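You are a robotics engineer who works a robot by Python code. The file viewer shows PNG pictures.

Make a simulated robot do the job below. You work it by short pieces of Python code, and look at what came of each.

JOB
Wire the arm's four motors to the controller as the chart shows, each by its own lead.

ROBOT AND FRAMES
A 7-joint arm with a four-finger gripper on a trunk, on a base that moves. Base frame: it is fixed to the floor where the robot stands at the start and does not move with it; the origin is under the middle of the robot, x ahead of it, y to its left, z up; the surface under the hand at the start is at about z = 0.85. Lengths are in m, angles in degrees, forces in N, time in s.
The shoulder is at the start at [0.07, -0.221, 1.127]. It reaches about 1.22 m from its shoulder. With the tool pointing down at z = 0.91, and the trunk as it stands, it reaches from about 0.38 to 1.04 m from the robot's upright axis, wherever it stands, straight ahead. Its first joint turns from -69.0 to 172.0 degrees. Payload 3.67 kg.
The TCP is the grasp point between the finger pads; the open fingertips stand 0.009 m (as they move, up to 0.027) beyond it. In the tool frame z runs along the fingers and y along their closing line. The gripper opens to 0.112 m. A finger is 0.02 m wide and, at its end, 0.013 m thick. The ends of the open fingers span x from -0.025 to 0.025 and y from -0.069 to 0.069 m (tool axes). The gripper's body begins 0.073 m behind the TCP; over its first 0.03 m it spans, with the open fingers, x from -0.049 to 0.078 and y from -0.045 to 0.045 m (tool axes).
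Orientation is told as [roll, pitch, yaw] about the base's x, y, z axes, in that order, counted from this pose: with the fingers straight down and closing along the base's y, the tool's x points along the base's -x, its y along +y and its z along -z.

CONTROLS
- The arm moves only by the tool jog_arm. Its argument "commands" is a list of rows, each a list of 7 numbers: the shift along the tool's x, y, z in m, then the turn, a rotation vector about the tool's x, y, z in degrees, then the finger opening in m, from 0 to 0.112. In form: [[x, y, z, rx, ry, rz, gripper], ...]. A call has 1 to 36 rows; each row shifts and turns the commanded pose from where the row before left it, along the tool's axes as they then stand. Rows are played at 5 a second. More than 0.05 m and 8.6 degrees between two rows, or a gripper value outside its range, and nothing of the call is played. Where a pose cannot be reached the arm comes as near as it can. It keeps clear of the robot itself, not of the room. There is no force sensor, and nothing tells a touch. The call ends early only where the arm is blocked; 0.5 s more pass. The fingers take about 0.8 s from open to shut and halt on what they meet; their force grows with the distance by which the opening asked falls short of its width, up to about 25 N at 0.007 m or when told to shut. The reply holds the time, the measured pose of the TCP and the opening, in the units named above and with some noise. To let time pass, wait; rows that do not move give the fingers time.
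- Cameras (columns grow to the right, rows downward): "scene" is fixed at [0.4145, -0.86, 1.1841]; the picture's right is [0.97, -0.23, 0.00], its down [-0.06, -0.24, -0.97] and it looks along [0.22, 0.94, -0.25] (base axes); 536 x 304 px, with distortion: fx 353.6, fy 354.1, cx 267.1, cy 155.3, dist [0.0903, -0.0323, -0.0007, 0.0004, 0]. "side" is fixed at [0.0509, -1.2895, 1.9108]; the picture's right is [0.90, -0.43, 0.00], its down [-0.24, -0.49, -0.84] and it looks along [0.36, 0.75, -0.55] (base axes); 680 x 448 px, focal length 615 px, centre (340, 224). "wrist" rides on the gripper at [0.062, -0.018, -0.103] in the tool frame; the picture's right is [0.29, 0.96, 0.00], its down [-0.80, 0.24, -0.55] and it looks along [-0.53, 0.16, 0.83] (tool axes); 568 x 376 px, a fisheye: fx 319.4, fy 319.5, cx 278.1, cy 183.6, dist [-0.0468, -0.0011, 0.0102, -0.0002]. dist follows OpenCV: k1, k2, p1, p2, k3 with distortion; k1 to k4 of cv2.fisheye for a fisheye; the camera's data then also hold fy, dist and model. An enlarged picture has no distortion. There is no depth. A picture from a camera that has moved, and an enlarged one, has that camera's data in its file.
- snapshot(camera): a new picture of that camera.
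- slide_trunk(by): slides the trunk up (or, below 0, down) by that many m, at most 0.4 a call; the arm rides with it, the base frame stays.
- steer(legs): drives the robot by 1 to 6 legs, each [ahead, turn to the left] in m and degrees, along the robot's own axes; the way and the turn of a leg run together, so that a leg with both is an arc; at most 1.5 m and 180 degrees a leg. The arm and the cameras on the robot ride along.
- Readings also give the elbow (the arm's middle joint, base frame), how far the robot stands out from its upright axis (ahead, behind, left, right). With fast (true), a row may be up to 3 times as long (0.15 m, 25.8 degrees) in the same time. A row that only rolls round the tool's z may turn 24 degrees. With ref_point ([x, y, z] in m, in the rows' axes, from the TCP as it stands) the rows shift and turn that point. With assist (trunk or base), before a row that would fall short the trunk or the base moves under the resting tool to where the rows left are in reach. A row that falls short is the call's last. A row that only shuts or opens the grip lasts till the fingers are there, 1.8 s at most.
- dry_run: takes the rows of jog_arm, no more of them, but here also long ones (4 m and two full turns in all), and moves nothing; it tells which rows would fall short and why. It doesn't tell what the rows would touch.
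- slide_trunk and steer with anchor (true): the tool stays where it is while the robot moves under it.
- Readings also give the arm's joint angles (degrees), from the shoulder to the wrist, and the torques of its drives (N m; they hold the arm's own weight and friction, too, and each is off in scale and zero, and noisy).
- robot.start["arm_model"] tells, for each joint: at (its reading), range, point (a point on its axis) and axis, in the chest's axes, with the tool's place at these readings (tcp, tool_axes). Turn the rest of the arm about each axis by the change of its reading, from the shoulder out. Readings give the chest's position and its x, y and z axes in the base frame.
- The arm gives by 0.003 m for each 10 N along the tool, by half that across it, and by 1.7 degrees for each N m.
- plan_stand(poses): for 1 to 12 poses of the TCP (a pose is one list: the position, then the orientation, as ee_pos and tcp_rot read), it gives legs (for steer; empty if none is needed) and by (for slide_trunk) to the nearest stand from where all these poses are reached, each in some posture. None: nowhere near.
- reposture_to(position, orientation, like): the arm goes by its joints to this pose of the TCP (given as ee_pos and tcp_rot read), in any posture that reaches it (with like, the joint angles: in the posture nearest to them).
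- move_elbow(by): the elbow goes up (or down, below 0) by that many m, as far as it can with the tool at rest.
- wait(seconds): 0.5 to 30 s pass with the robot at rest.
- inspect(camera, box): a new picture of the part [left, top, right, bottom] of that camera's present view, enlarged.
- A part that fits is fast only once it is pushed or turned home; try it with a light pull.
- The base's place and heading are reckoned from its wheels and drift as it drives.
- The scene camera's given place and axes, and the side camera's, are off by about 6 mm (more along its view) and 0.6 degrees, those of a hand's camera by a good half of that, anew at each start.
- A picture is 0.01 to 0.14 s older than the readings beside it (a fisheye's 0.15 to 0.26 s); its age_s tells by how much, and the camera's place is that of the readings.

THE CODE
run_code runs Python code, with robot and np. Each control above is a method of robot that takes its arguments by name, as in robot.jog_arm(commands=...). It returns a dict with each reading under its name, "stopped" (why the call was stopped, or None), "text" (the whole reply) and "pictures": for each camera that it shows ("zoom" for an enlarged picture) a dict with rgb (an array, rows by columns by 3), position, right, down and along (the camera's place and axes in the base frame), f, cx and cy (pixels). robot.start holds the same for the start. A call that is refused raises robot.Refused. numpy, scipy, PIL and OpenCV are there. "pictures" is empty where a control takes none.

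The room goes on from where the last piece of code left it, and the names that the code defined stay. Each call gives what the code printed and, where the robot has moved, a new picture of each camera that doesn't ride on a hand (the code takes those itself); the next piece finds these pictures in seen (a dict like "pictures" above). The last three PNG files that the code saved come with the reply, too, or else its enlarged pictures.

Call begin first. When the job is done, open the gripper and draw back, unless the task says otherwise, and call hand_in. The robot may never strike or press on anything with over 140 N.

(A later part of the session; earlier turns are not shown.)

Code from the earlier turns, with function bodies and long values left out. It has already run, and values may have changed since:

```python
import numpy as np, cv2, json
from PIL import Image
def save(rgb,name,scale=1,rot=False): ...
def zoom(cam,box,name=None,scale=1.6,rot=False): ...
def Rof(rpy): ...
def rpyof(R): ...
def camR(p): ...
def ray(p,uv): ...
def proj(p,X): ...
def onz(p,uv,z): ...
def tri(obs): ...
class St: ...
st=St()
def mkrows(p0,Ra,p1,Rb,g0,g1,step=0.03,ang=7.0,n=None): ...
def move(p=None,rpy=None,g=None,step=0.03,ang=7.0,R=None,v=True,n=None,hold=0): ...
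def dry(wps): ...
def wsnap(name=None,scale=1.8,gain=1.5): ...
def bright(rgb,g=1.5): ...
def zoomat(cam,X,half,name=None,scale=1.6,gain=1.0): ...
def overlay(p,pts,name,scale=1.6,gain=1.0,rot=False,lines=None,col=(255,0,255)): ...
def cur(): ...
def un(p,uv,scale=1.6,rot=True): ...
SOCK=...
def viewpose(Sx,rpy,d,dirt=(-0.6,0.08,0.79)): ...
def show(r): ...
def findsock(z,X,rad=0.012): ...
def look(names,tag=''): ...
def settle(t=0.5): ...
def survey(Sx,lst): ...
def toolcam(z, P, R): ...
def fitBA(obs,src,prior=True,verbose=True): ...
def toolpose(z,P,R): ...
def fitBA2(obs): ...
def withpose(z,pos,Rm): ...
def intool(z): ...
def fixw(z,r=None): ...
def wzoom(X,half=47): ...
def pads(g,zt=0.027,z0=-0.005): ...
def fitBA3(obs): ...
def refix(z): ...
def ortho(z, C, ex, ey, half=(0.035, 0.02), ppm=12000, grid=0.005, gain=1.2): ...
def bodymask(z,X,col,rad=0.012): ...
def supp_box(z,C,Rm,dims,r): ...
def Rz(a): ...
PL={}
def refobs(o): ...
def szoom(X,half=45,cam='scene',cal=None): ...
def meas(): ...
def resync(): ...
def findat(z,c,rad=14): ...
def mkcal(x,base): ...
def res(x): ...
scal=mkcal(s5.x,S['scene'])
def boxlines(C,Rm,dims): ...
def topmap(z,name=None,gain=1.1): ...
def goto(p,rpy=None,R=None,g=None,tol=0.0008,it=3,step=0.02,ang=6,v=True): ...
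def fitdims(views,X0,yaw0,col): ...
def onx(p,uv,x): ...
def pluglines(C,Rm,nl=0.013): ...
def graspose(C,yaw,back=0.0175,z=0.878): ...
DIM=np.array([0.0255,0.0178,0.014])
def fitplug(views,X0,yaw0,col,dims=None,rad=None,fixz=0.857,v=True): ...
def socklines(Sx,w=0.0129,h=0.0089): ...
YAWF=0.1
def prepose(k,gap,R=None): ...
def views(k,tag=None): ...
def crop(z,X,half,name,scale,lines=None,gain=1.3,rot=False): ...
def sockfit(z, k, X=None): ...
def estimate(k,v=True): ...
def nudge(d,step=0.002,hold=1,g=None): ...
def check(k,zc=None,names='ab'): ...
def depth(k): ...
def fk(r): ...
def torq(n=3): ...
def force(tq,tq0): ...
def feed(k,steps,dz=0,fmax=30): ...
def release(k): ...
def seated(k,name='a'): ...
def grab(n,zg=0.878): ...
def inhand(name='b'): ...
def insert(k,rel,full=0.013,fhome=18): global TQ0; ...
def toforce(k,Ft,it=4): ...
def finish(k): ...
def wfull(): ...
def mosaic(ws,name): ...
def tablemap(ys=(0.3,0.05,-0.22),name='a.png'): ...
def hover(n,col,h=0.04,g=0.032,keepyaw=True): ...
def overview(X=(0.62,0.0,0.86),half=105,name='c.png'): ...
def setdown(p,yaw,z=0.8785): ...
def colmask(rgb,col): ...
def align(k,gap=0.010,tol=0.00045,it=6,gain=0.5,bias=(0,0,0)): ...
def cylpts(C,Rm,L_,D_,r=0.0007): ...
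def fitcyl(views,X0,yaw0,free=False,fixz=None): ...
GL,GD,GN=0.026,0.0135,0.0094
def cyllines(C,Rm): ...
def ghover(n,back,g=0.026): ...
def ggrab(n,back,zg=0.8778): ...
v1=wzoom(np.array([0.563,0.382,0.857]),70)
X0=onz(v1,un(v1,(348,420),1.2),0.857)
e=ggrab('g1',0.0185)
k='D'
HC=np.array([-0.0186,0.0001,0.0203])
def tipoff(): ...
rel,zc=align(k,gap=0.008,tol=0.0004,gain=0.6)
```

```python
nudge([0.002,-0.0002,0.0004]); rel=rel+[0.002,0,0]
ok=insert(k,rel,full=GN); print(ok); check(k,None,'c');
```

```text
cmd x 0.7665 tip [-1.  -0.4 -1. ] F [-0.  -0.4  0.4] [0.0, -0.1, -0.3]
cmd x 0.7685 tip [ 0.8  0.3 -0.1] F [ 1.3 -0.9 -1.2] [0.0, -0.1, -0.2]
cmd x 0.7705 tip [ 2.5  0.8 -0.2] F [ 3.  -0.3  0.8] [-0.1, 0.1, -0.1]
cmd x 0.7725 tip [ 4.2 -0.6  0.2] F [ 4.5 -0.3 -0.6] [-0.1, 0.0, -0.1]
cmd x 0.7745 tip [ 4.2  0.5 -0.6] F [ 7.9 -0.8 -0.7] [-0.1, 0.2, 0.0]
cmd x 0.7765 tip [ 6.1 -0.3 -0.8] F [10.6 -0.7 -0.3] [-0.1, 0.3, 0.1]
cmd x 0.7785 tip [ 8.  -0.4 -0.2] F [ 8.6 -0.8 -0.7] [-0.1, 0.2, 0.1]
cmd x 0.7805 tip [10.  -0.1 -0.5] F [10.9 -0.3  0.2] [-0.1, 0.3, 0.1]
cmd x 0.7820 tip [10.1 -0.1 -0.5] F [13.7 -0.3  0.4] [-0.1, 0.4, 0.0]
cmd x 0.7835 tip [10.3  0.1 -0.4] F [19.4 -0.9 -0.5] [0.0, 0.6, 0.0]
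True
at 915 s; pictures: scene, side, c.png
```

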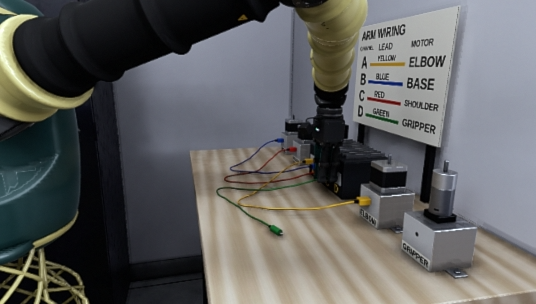

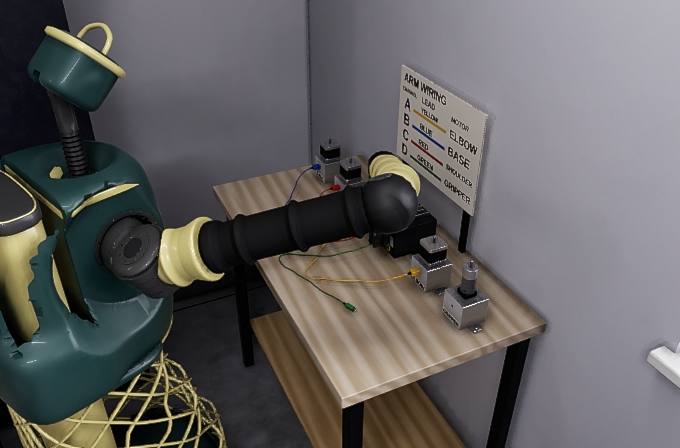

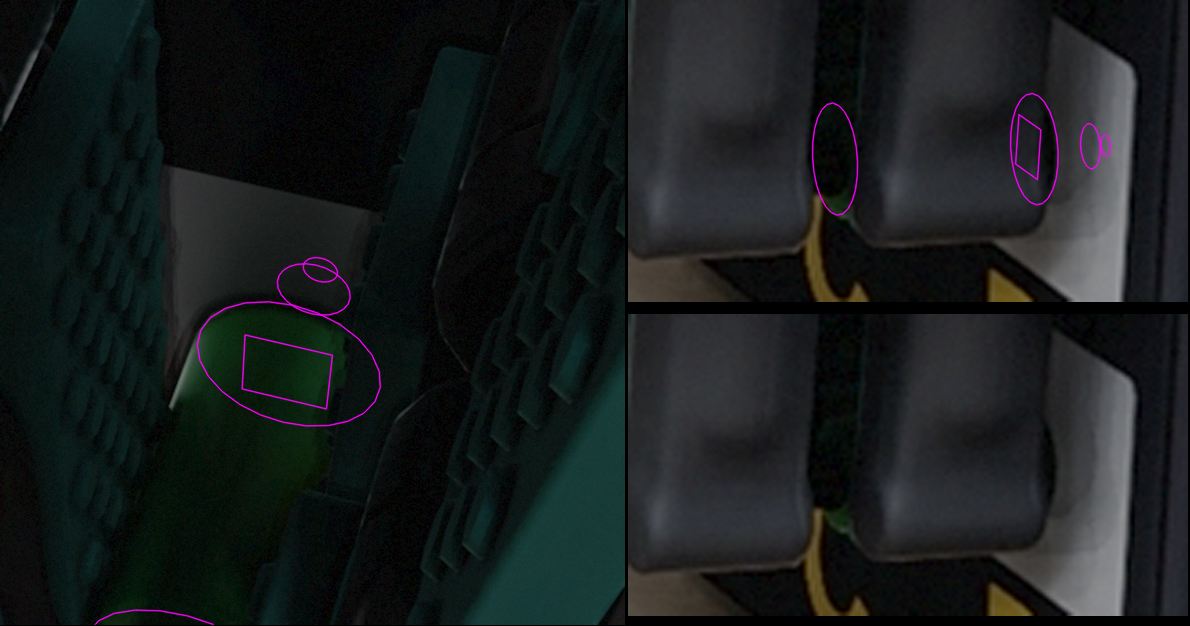

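```python
finish(k)
move([0.70,-0.1,1.02],[0,0,-20],step=0.025,v=False)
move([0.595,-0.21,0.965],[0,0,-65],g=0.07,step=0.025,hold=2); settle()
v1=wzoom(np.array([0.595,-0.215,0.857]),70); save(bright(v1['rgb'],1.3),'c.png',1.2,True)
```

```text
aim -3.5 F [-2.1 -0.4 -0.6] tip [10.1 -0.5 -0.1] cmd x 0.7775
  aim 13 F [12.9  0.3 -0.3] tip [10.5 -0.4 -0.7] cmd x 0.7823
  aim 2 F [2.4 1.4 2.1] tip [11.  -0.5 -0.1] cmd x 0.7782
t 938.4 pos [0.5974, -0.2121, 0.9651] rot [0.2, 0.2, -64.7] gap 0.0694 q [150.2, 82.4, 34.6, 134.0, 97.9, 88.5, -47.5] elb [0.3798, -0.6421, 1.1933] stop None
   err mm [ 2.4 -2.1  0.1] deg [ 0.266  -0.096   0.2997]
at 939 s; pictures: scene, side, a.png, b.png, c.png
```

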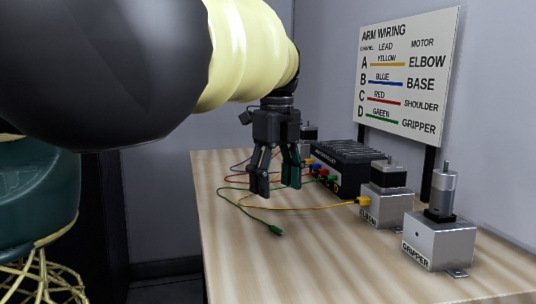

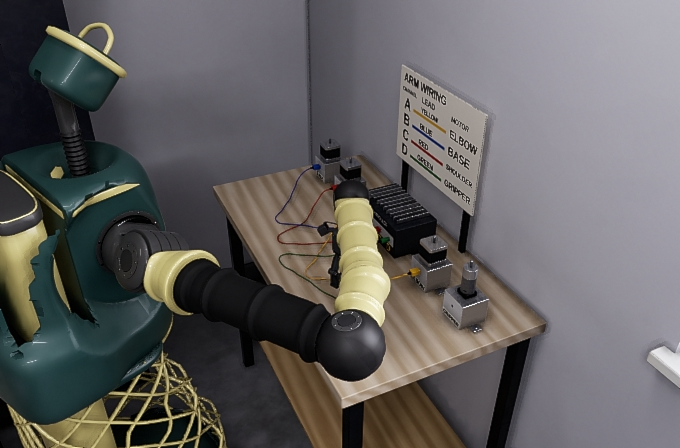

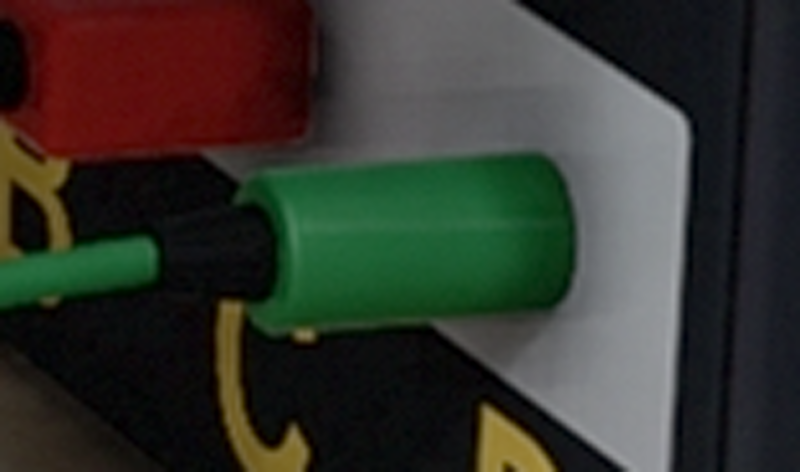

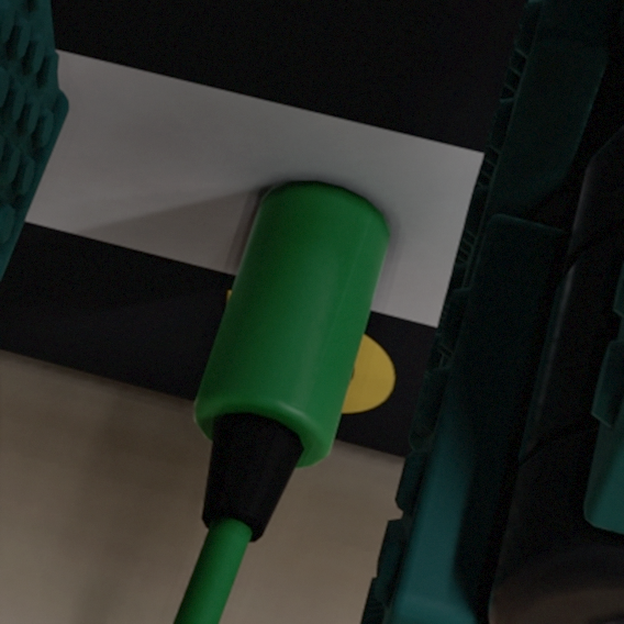

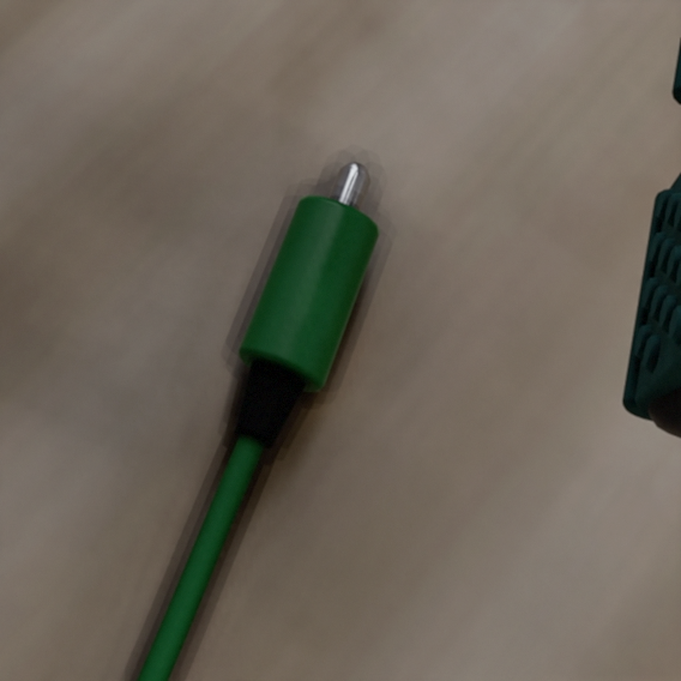

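```python
X0=onz(v1,un(v1,(308,290),1.2),0.857); PL['g2']=fitcyl([v1],X0,-66,fixz=0.857)
ghover('g2',0.021); e=ggrab('g2',0.021); HC=np.array([e[0],0,e[2]])
k='GRIPPER'; RG=[-18,0,YAWF]
print(prepose(k,0.011,Rof(RG)))
dry([([0.62,-0.26,0.96],[0,0,-55]),([0.73,-0.35,0.96],[-10,0,-10]),(prepose(k,0.011,Rof(RG)),RG),(prepose(k,-0.015,Rof(RG)),RG)]);
```

```text
cyl [ 0.5985 -0.2138  0.857 ] yaw -69.2 [25.9998 13.4998] rms 0.21 [ 0.  -0.  -0.1]
goto [ 0.59   -0.1943  0.9169] [ -0.1   0.1 -69.2] err [-1.  -0.1 -1.1] gap 0.0336 elb [0.4008, -0.6261, 1.2106] it 1
cyl [ 0.5984 -0.2209  0.857 ] yaw -59.8 [25.9998 13.4996] rms 3.09 [  0.   -0.  -10.3]
goto [ 0.5882 -0.2036  0.8926] [ -0.1  -0.3 -60. ] err [ 0.3 -0.8 -1.4] gap 0.0336 elb [0.3964, -0.6348, 1.1952] it 2
cyl [ 0.5982 -0.2147  0.857 ] yaw -69.1 [25.9996 13.4994] rms 1.98 [-0.2 -4.  -6.6  0.2  0.3 -0.6]
goto [ 0.5918 -0.1963  0.8775] [ -0.1  -0.  -69.1] err [ 1.1 -1.2 -0.3] gap 0.0255 elb [0.4066, -0.626, 1.2092] it 2
t 951.2 pos [0.593, -0.1964, 0.8779] rot [-0.2, 0.1, -69.1] gap 0.0136 q [141.7, 78.5, 29.6, 134.9, 90.0, 77.1, -39.7] elb [0.4068, -0.6276, 1.207] stop None
   err mm [ 1.199  -0.1436  0.4426] deg [ 0.1124  0.1146 -0.0345]
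expected in hand [-0.0191 -0.0006  0.0204]
[ 0.7553 -0.3568  0.9199]
(array([ 0.7813, -0.3568,  0.9199]), [-18, 0, 0.1]) every row is in reach
at 952 s; pictures: scene, side, a.png, b.png
```

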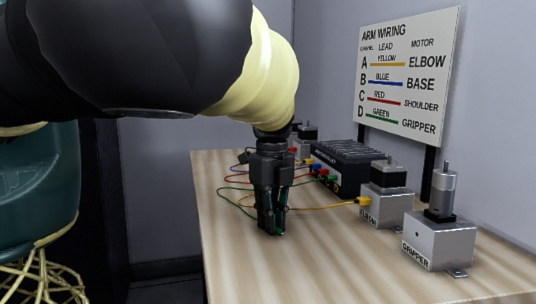

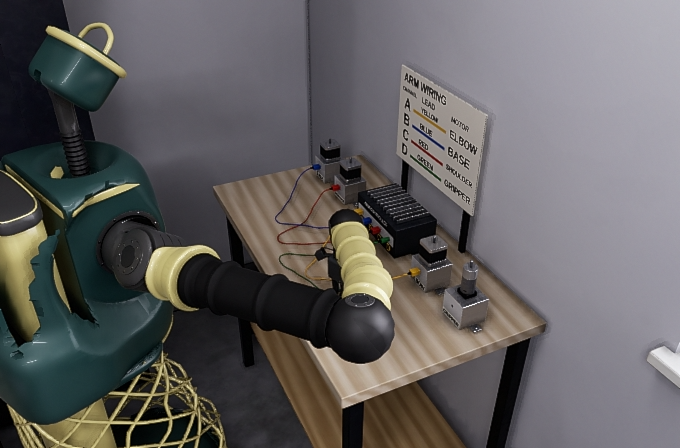

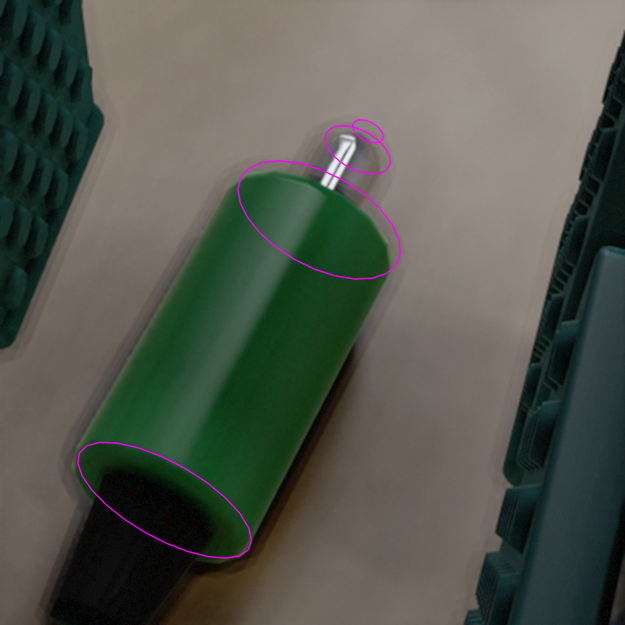

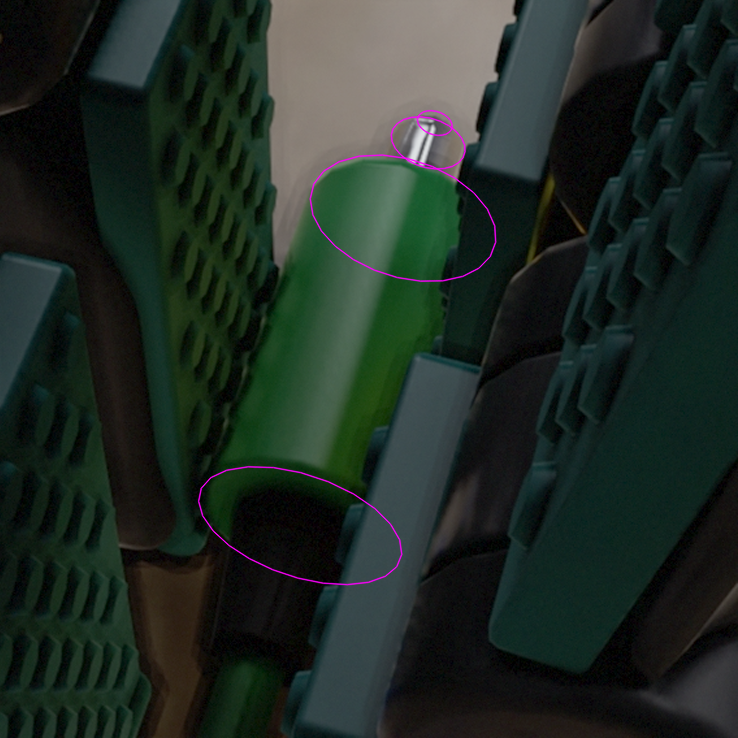

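```python
HC=np.array([-0.0189,0.0,0.0205])
move(st.p+[0,0,0.04],step=0.008,v=False)
move([0.61,-0.20,1.06],[0,0,-62],step=0.015,v=False)
move([0.68,-0.32,1.05],[-6,0,-35],step=0.015,ang=5,v=False)
move([0.735,-0.357,1.0],[-18,0,0],step=0.012,ang=5)
overview((0.64,-0.15,0.88),120,name='b.png')
goto(prepose(k,0.016,Rof(RG)),RG,step=0.008,it=2)
overview((0.70,-0.2,0.92),130,name='c.png')
rel,zc=align(k,gap=0.009,tol=0.0004,gain=0.6); check(k,zc,'a');
```

```text
t 960.1 pos [0.7337, -0.3565, 1.0011] rot [-17.9, -0.1, 0.0] gap 0.0138 q [149.0, 78.9, 33.9, 114.0, 87.8, 101.9, -131.4] elb [0.3942, -0.6291, 1.22] stop None
   err mm [-1.3  0.5  1.1] deg [ 0.1    -0.1     0.0001]
goto [ 0.7502 -0.3564  0.919 ] [-17.9  -0.1   0.1] err [-0.4  0.3 -1. ] gap 0.0134 elb [0.4129, -0.6211, 1.2174] it 2
tip-socket mm [-16.13  -0.35  -0.59] corr [ 0.2 -0.7  0.3] score 0.69 rpy [-17.9  -0.1   0.1]
tip-socket mm [-12.23  -0.21   0.04] corr [0.1 0.1 0. ] score 0.68 rpy [-17.9  -0.1   0. ]
tip-socket mm [-9.81  0.42 -0.56] corr [-0.3  0.3 -0.3] score 0.65 rpy [-17.9  -0.1   0. ]
tip-socket mm [-9.64 -0.16  0.09] corr [-0.  -0.2  0. ] score 0.66 rpy [-17.9  -0.1   0. ]
at 970 s; pictures: scene, side, b.png, c.png, a.png
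```

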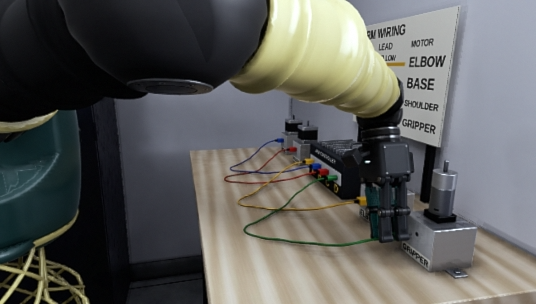

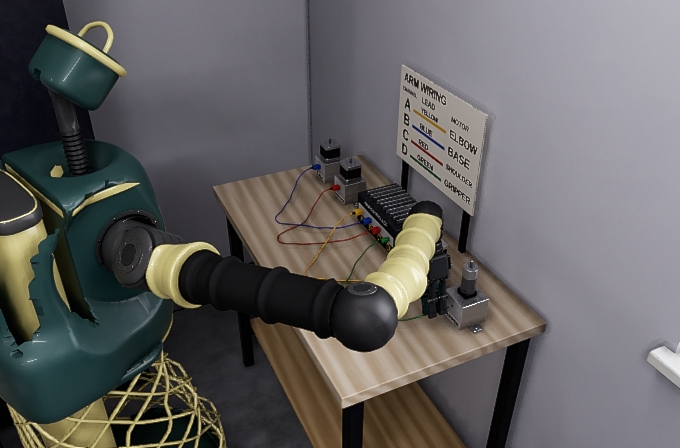

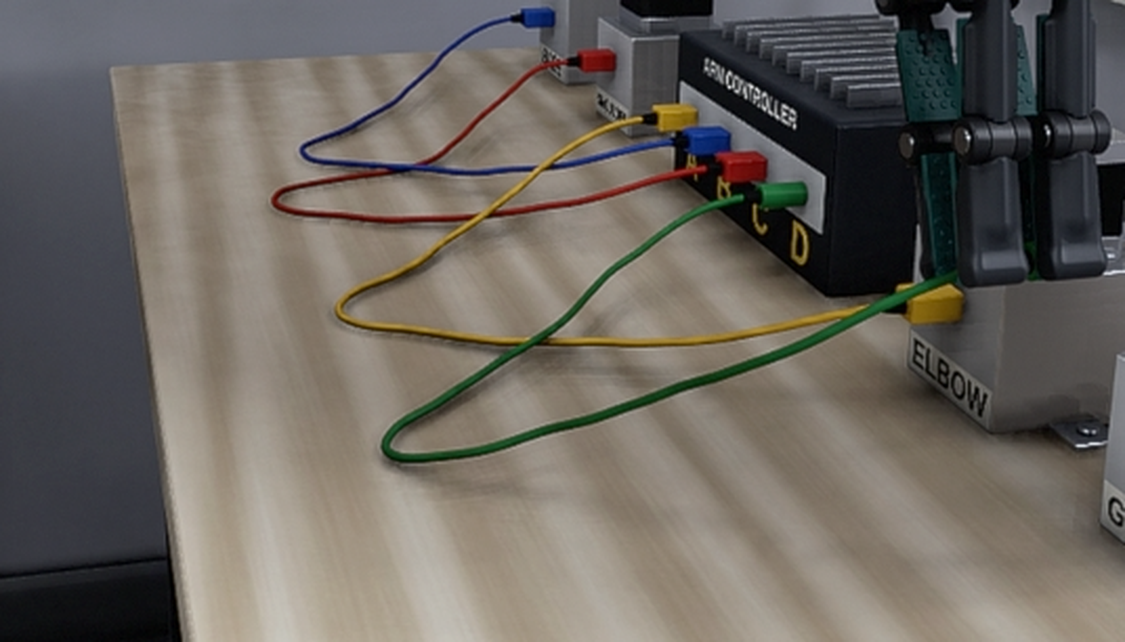

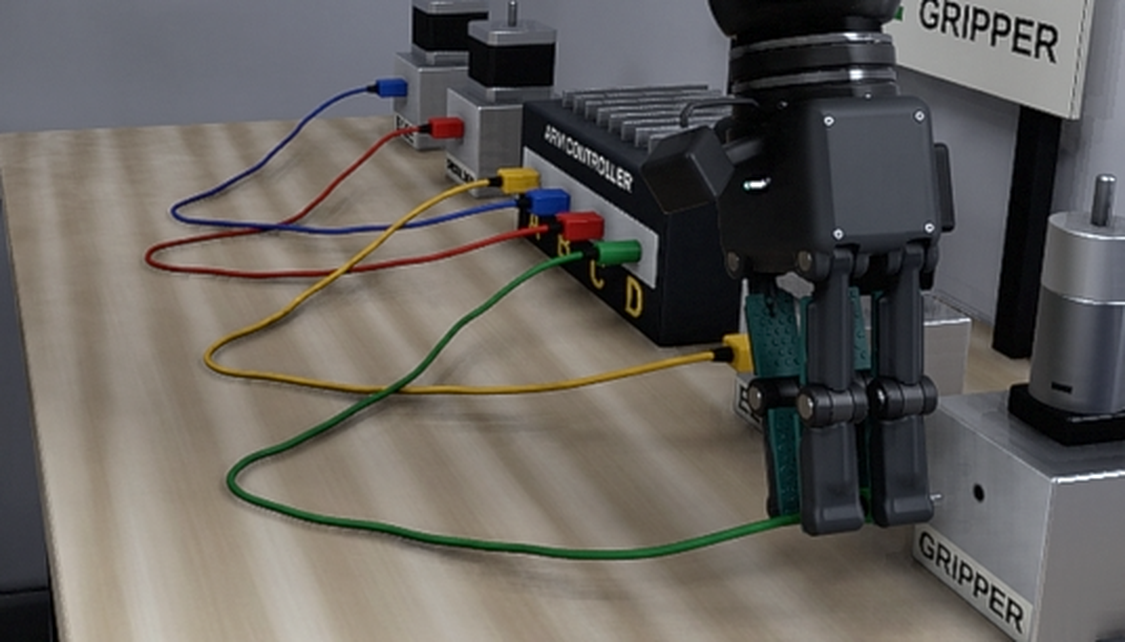

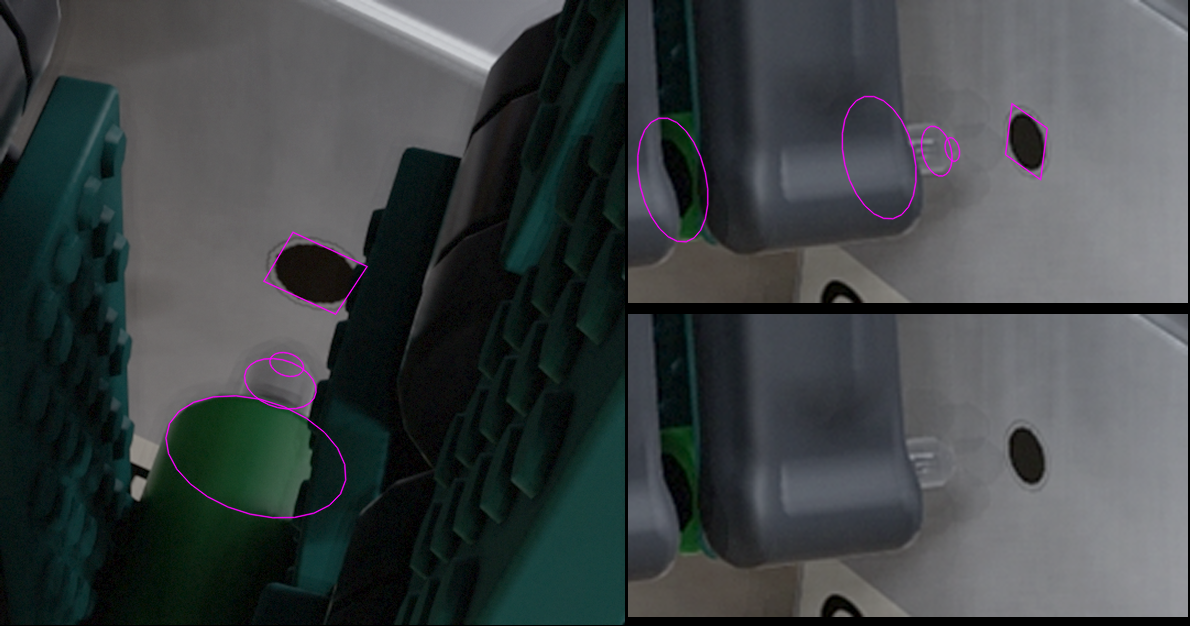

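```python
ok=insert(k,rel,full=GN); print(ok); check(k,None,'c')
z=szoom(np.array([0.81,-0.35,0.96]),75,cal=scal); save(bright(z['rgb'],1.4),'a.png',2)
z=szoom(np.array([0.81,-0.35,0.97]),57,'side'); save(bright(z['rgb'],1.4),'b.png',1.3)
```

```text
cmd x 0.7651 tip [-0.5  0.8  0.7] F [-0.4 -0.1  0.1] [-17.9, -0.1, 0.0]
cmd x 0.7671 tip [ 0.5  0.  -0.1] F [-0.2 -0.3 -0.2] [-17.9, -0.1, 0.0]
cmd x 0.7691 tip [ 2.2  1.2 -0. ] F [ 2.5 -0.   1.2] [-17.9, 0.0, 0.0]
cmd x 0.7711 tip [3.1 0.3 0.4] F [4.9 0.4 1.4] [-17.8, 0.2, -0.2]
cmd x 0.7731 tip [ 4.6 -0.2  0.1] F [ 7.6 -0.6  2.1] [-18.0, 0.3, 0.0]
cmd x 0.7751 tip [6.1 0.8 0.5] F [ 9.3 -1.   2. ] [-17.8, 0.5, 0.1]
cmd x 0.7771 tip [ 9.3  0.2 -0.6] F [ 8.2 -0.2  1.7] [-18.0, 0.5, 0.4]
cmd x 0.7791 tip [10.8  0.7 -0. ] F [8.5 0.7 2.2] [-18.2, 0.5, 0.4]
cmd x 0.7806 tip [11.2  0.7 -0. ] F [11.7  0.8  0.8] [-18.2, 0.5, 0.3]
cmd x 0.7821 tip [11.2  0.7 -0.1] F [15.8  0.3  0.8] [-18.1, 0.6, 0.2]
cmd x 0.7836 tip [10.1  0.6 -0.8] F [20.9  0.1  1.2] [-18.1, 0.9, 0.2]
True
at 997 s; pictures: scene, side, c.png, a.png, b.png
```

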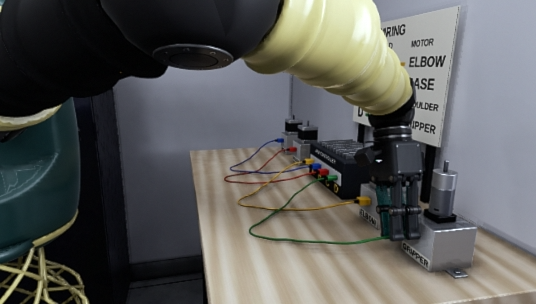

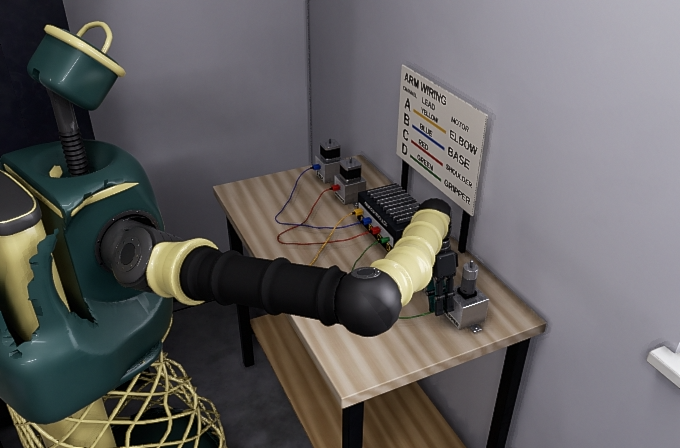

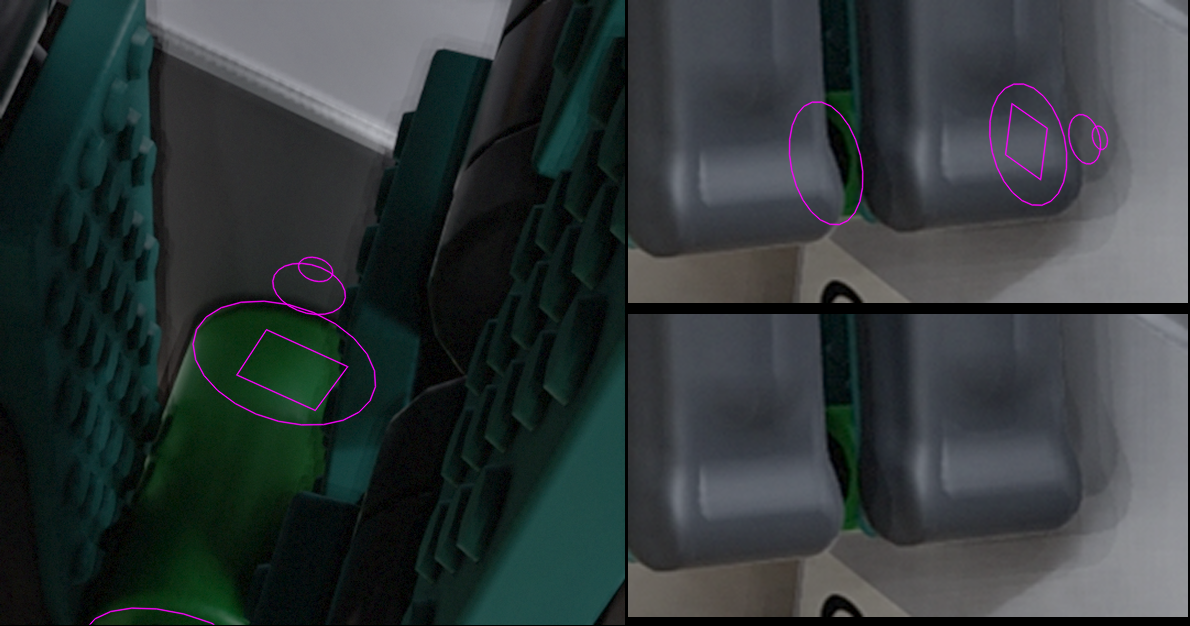

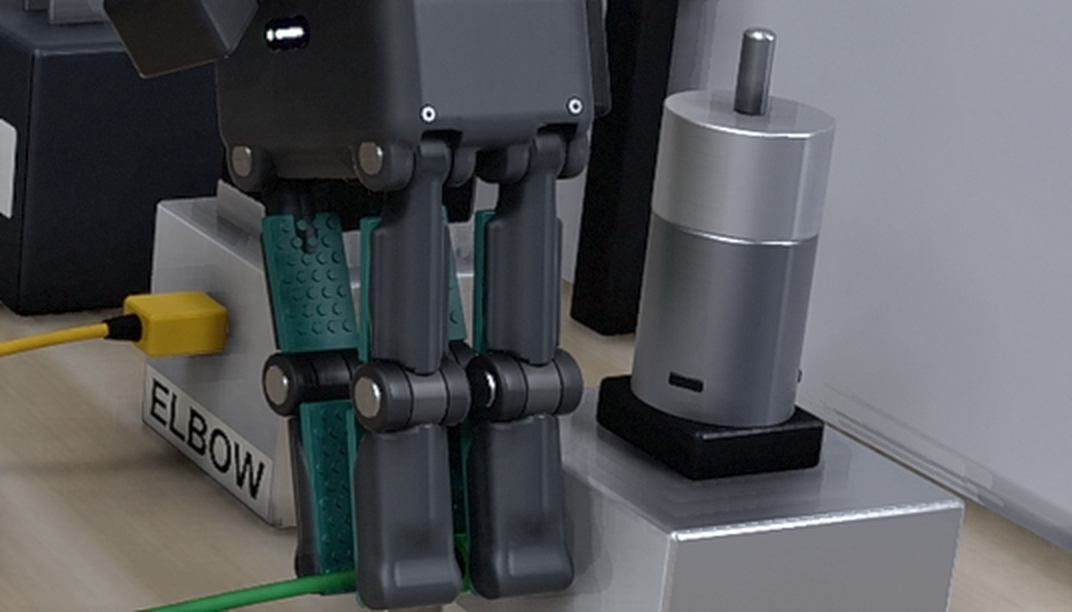

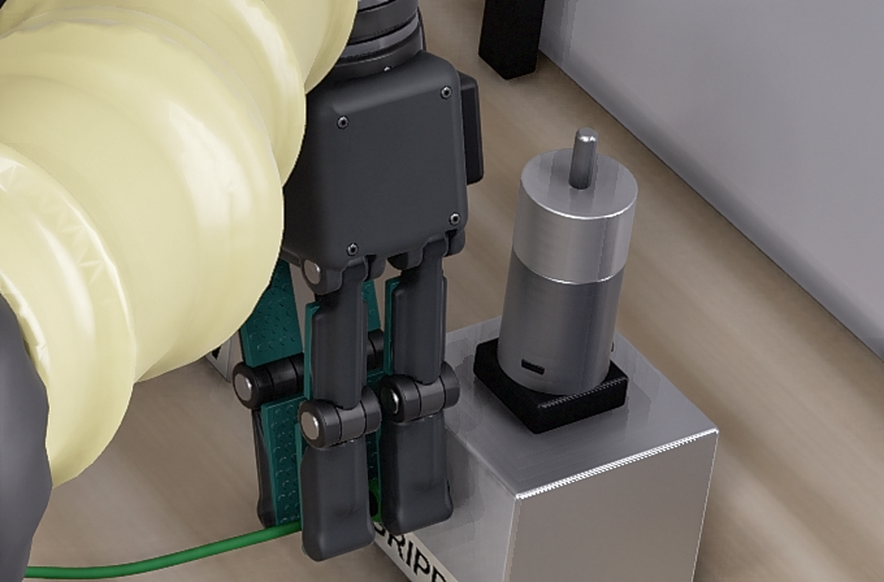

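```python
def release(k):
    move(g=0.030,hold=4,v=False); settle(); up=-st.R[:,2]
    nudge(np.array([-0.001,0,0])+up*0.012,step=0.004); nudge(np.array([-0.006,0,0])+up*0.02,step=0.007); nudge(np.array([-0.02,0,0])+up*0.03,step=0.012,hold=2); settle()
finish(k)
move([0.70,-0.30,1.04],[0,0,0],step=0.02,hold=1)
```

```text
aim -3.5 F [-3.5  2.2  1.5] tip [10.3 -0.1 -0.6] cmd x 0.7753
  aim 13 F [14.  -1.6  1.1] tip [10.   0.6 -0.1] cmd x 0.7810
  aim 2 F [2.2 1.3 0.7] tip [10.3 -0.  -0.4] cmd x 0.7777
t 1021.4 pos [0.6997, -0.3001, 1.0416] rot [-0.4, 0.1, 0.4] gap 0.0297 q [152.1, 83.3, 40.0, 117.0, 100.7, 98.3, -129.0] elb [0.3784, -0.645, 1.1896] stop None
   err mm [-0.3 -0.1  1.6] deg [-0.4003  0.0986  0.4003]
at 1021 s; pictures: scene, side, a.png, b.png
```

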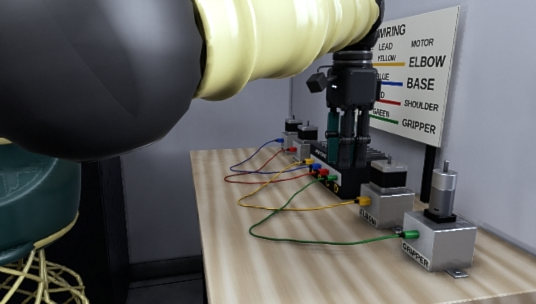

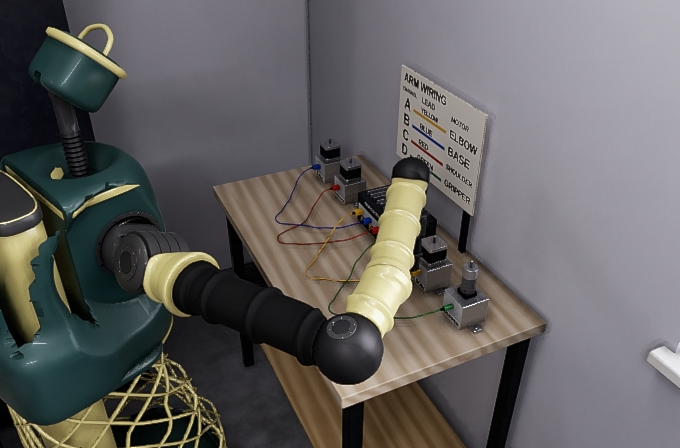

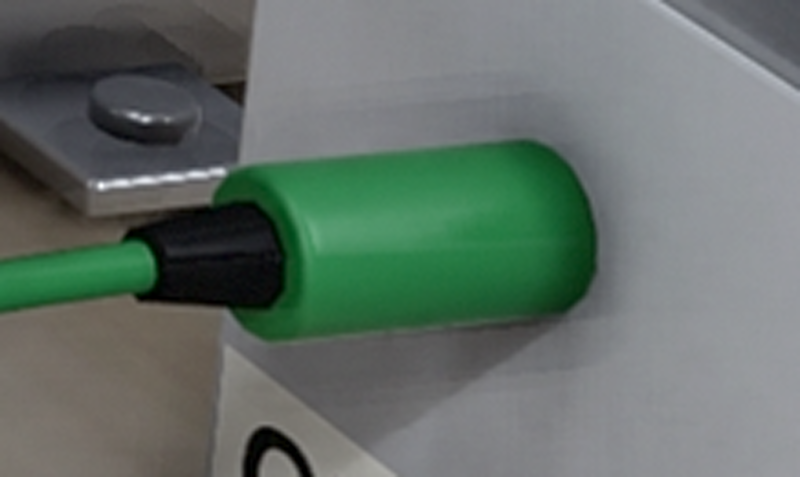

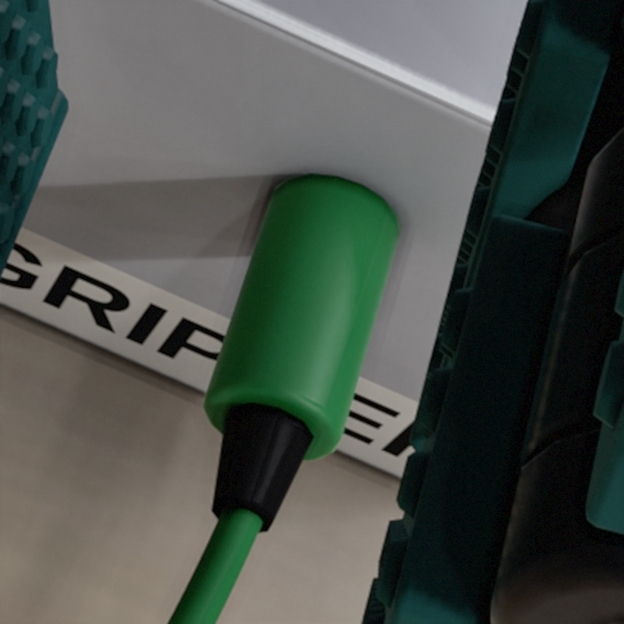

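```python
move([0.64,-0.22,1.10],[0,0,0],g=0.112,step=0.025,v=False)
ws=tablemap(ys=(-0.27,0.0,0.2,0.40),name='a.png')
move([0.50,0.28,1.24],[0,0,0],step=0.03,hold=2); settle(5)
tiles=[]
for k in ['A','ELBOW','B','BASE','C','SHOULDER','D','GRIPPER']:
    z2=szoom(SOCK[k]-[0.012,0,0],45,cal=scal); s_=z2['f']/np.linalg.norm(SOCK[k]-z2['position']); hw=int(0.028*s_)
    rnd=k in('D','GRIPPER')
    ln=cyllines(SOCK[k]-[GL/2,0,0],np.eye(3))[:2] if rnd else boxlines(SOCK[k]-[DIM[0]/2,0,0],np.eye(3),DIM)
    crop(z2,SOCK[k]-[0.014,0,0],(hw,int(hw*0.55)),'t.png',500/(2*hw),ln,gain=1.4)
    im=np.array(Image.open('t.png').resize((500,275))); cv2.putText(im,k,(5,22),0,0.7,(255,255,255),2); tiles.append(im)
import os; os.remove('t.png')
save(np.vstack([np.hstack(tiles[i:i+2]) for i in range(0,8,2)]),'b.png')
zoom('side',[255,55,535,345],'c.png',1.6); print(st.last['text'])
```

```text
t 1035.8 pos [0.5006, 0.2795, 1.2381] rot [-0.3, 0.2, 0.2] gap 0.1119 q [141.7, 18.3, 69.0, 103.8, 137.6, 80.5, -88.6] elb [0.4894, -0.1955, 1.5122] stop None
   err mm [ 0.6 -0.5 -1.9] deg [-0.3003  0.1995  0.2005]
time_s: 1040.8
ee_pos: [0.5004, 0.2794, 1.2383]
tcp_rot: [-0.3, 0.2, 0.2]
finger_gap: 0.1119
joint angles: [141.7, 18.3, 69.0, 103.7, 137.6, 80.5, -88.6]
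joint torques: [32.53, -0.59, 14.73, -8.36, 0.15, 0.34, -0.48]
elbow: [0.4894, -0.1955, 1.5122]
trunk travel left (down, up): [-0.575, 0.265]
robot x, y, heading: [0.0004, 0.0019, 19.6]
stands out: [0.621, 0.28, 0.3, 0.433]
chest position: [-0.0008, 0.0003, 1.1252]
chest axes: [[0.9406, 0.3395, -0.0002], [-0.3395, 0.9406, 0.0002], [0.0002, -0.0002, 1.0]]
at 1041 s; pictures: scene, side, a.png, b.png, c.png
```

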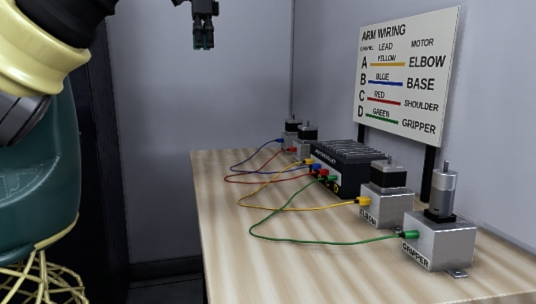

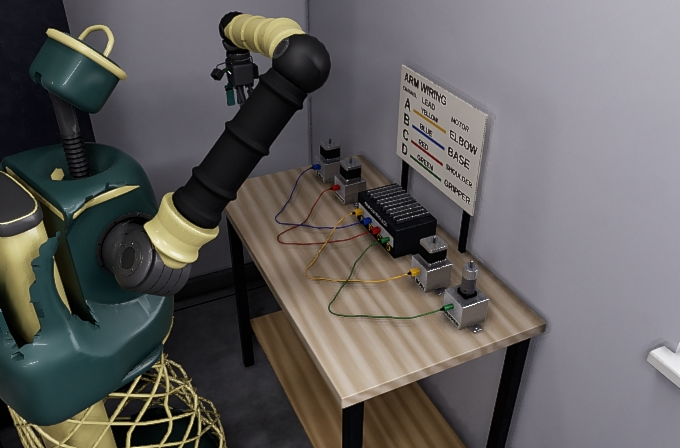

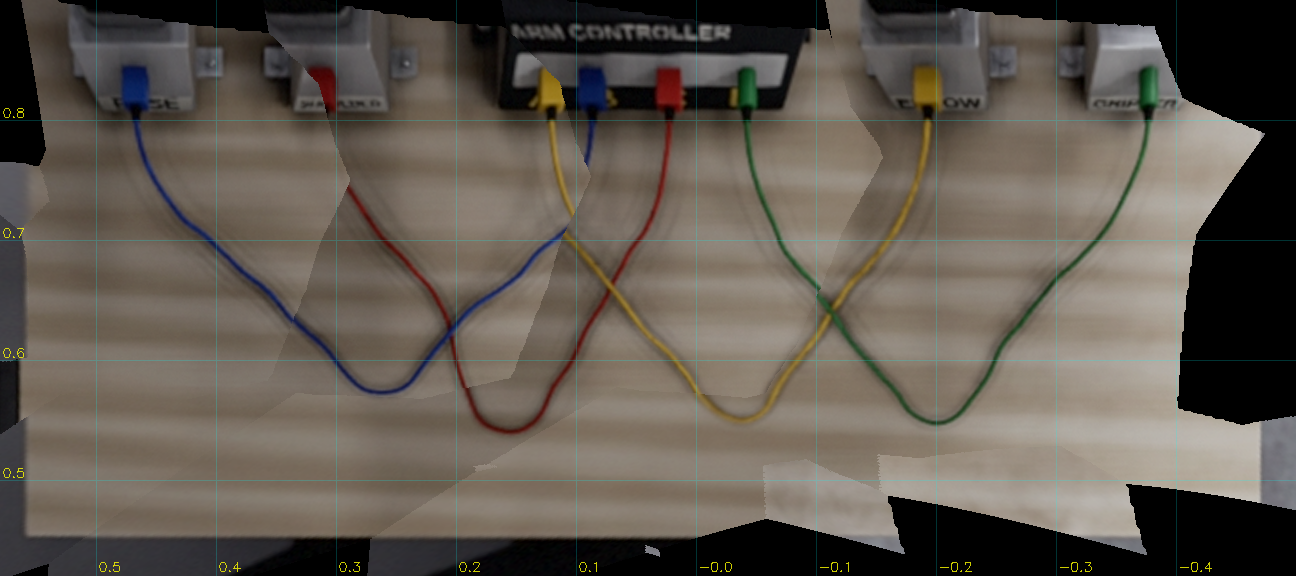

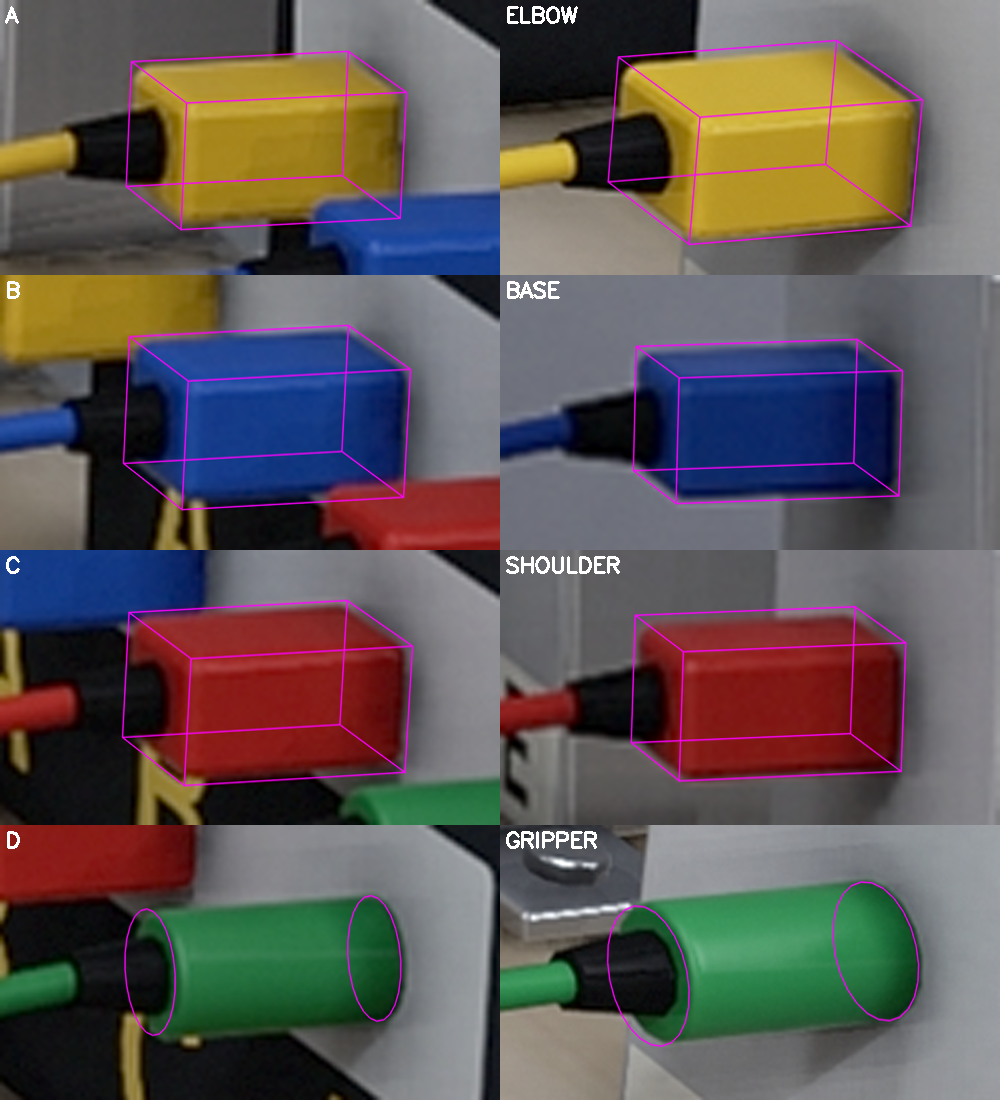

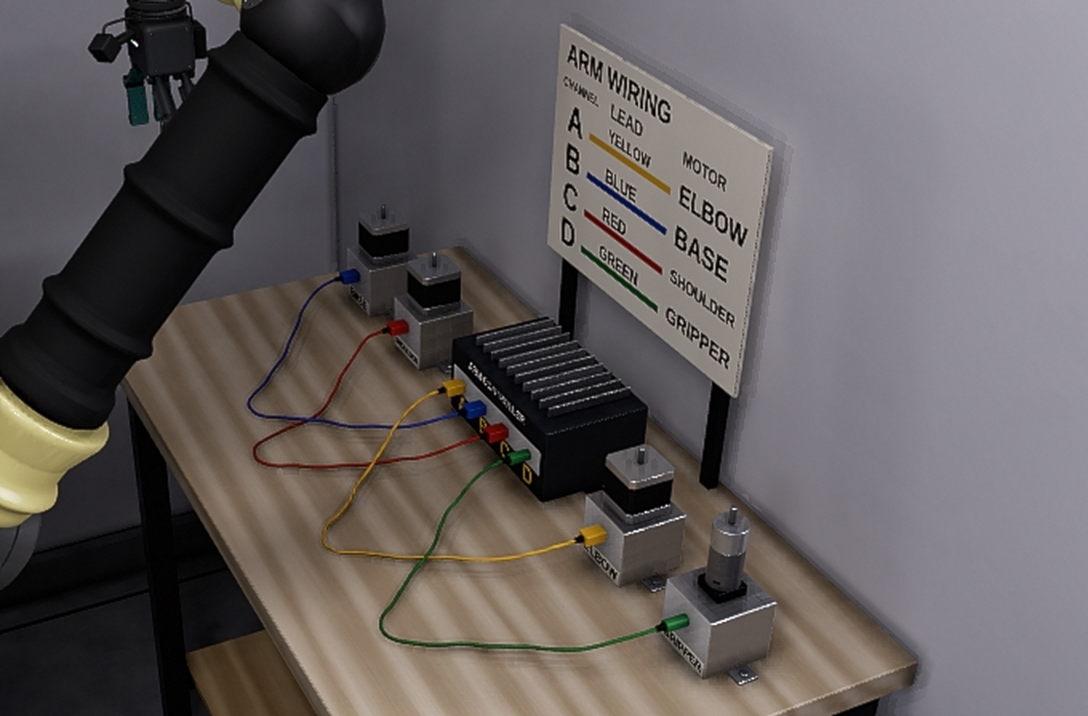

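Request:
hand_in()

```text
Handed in.
```

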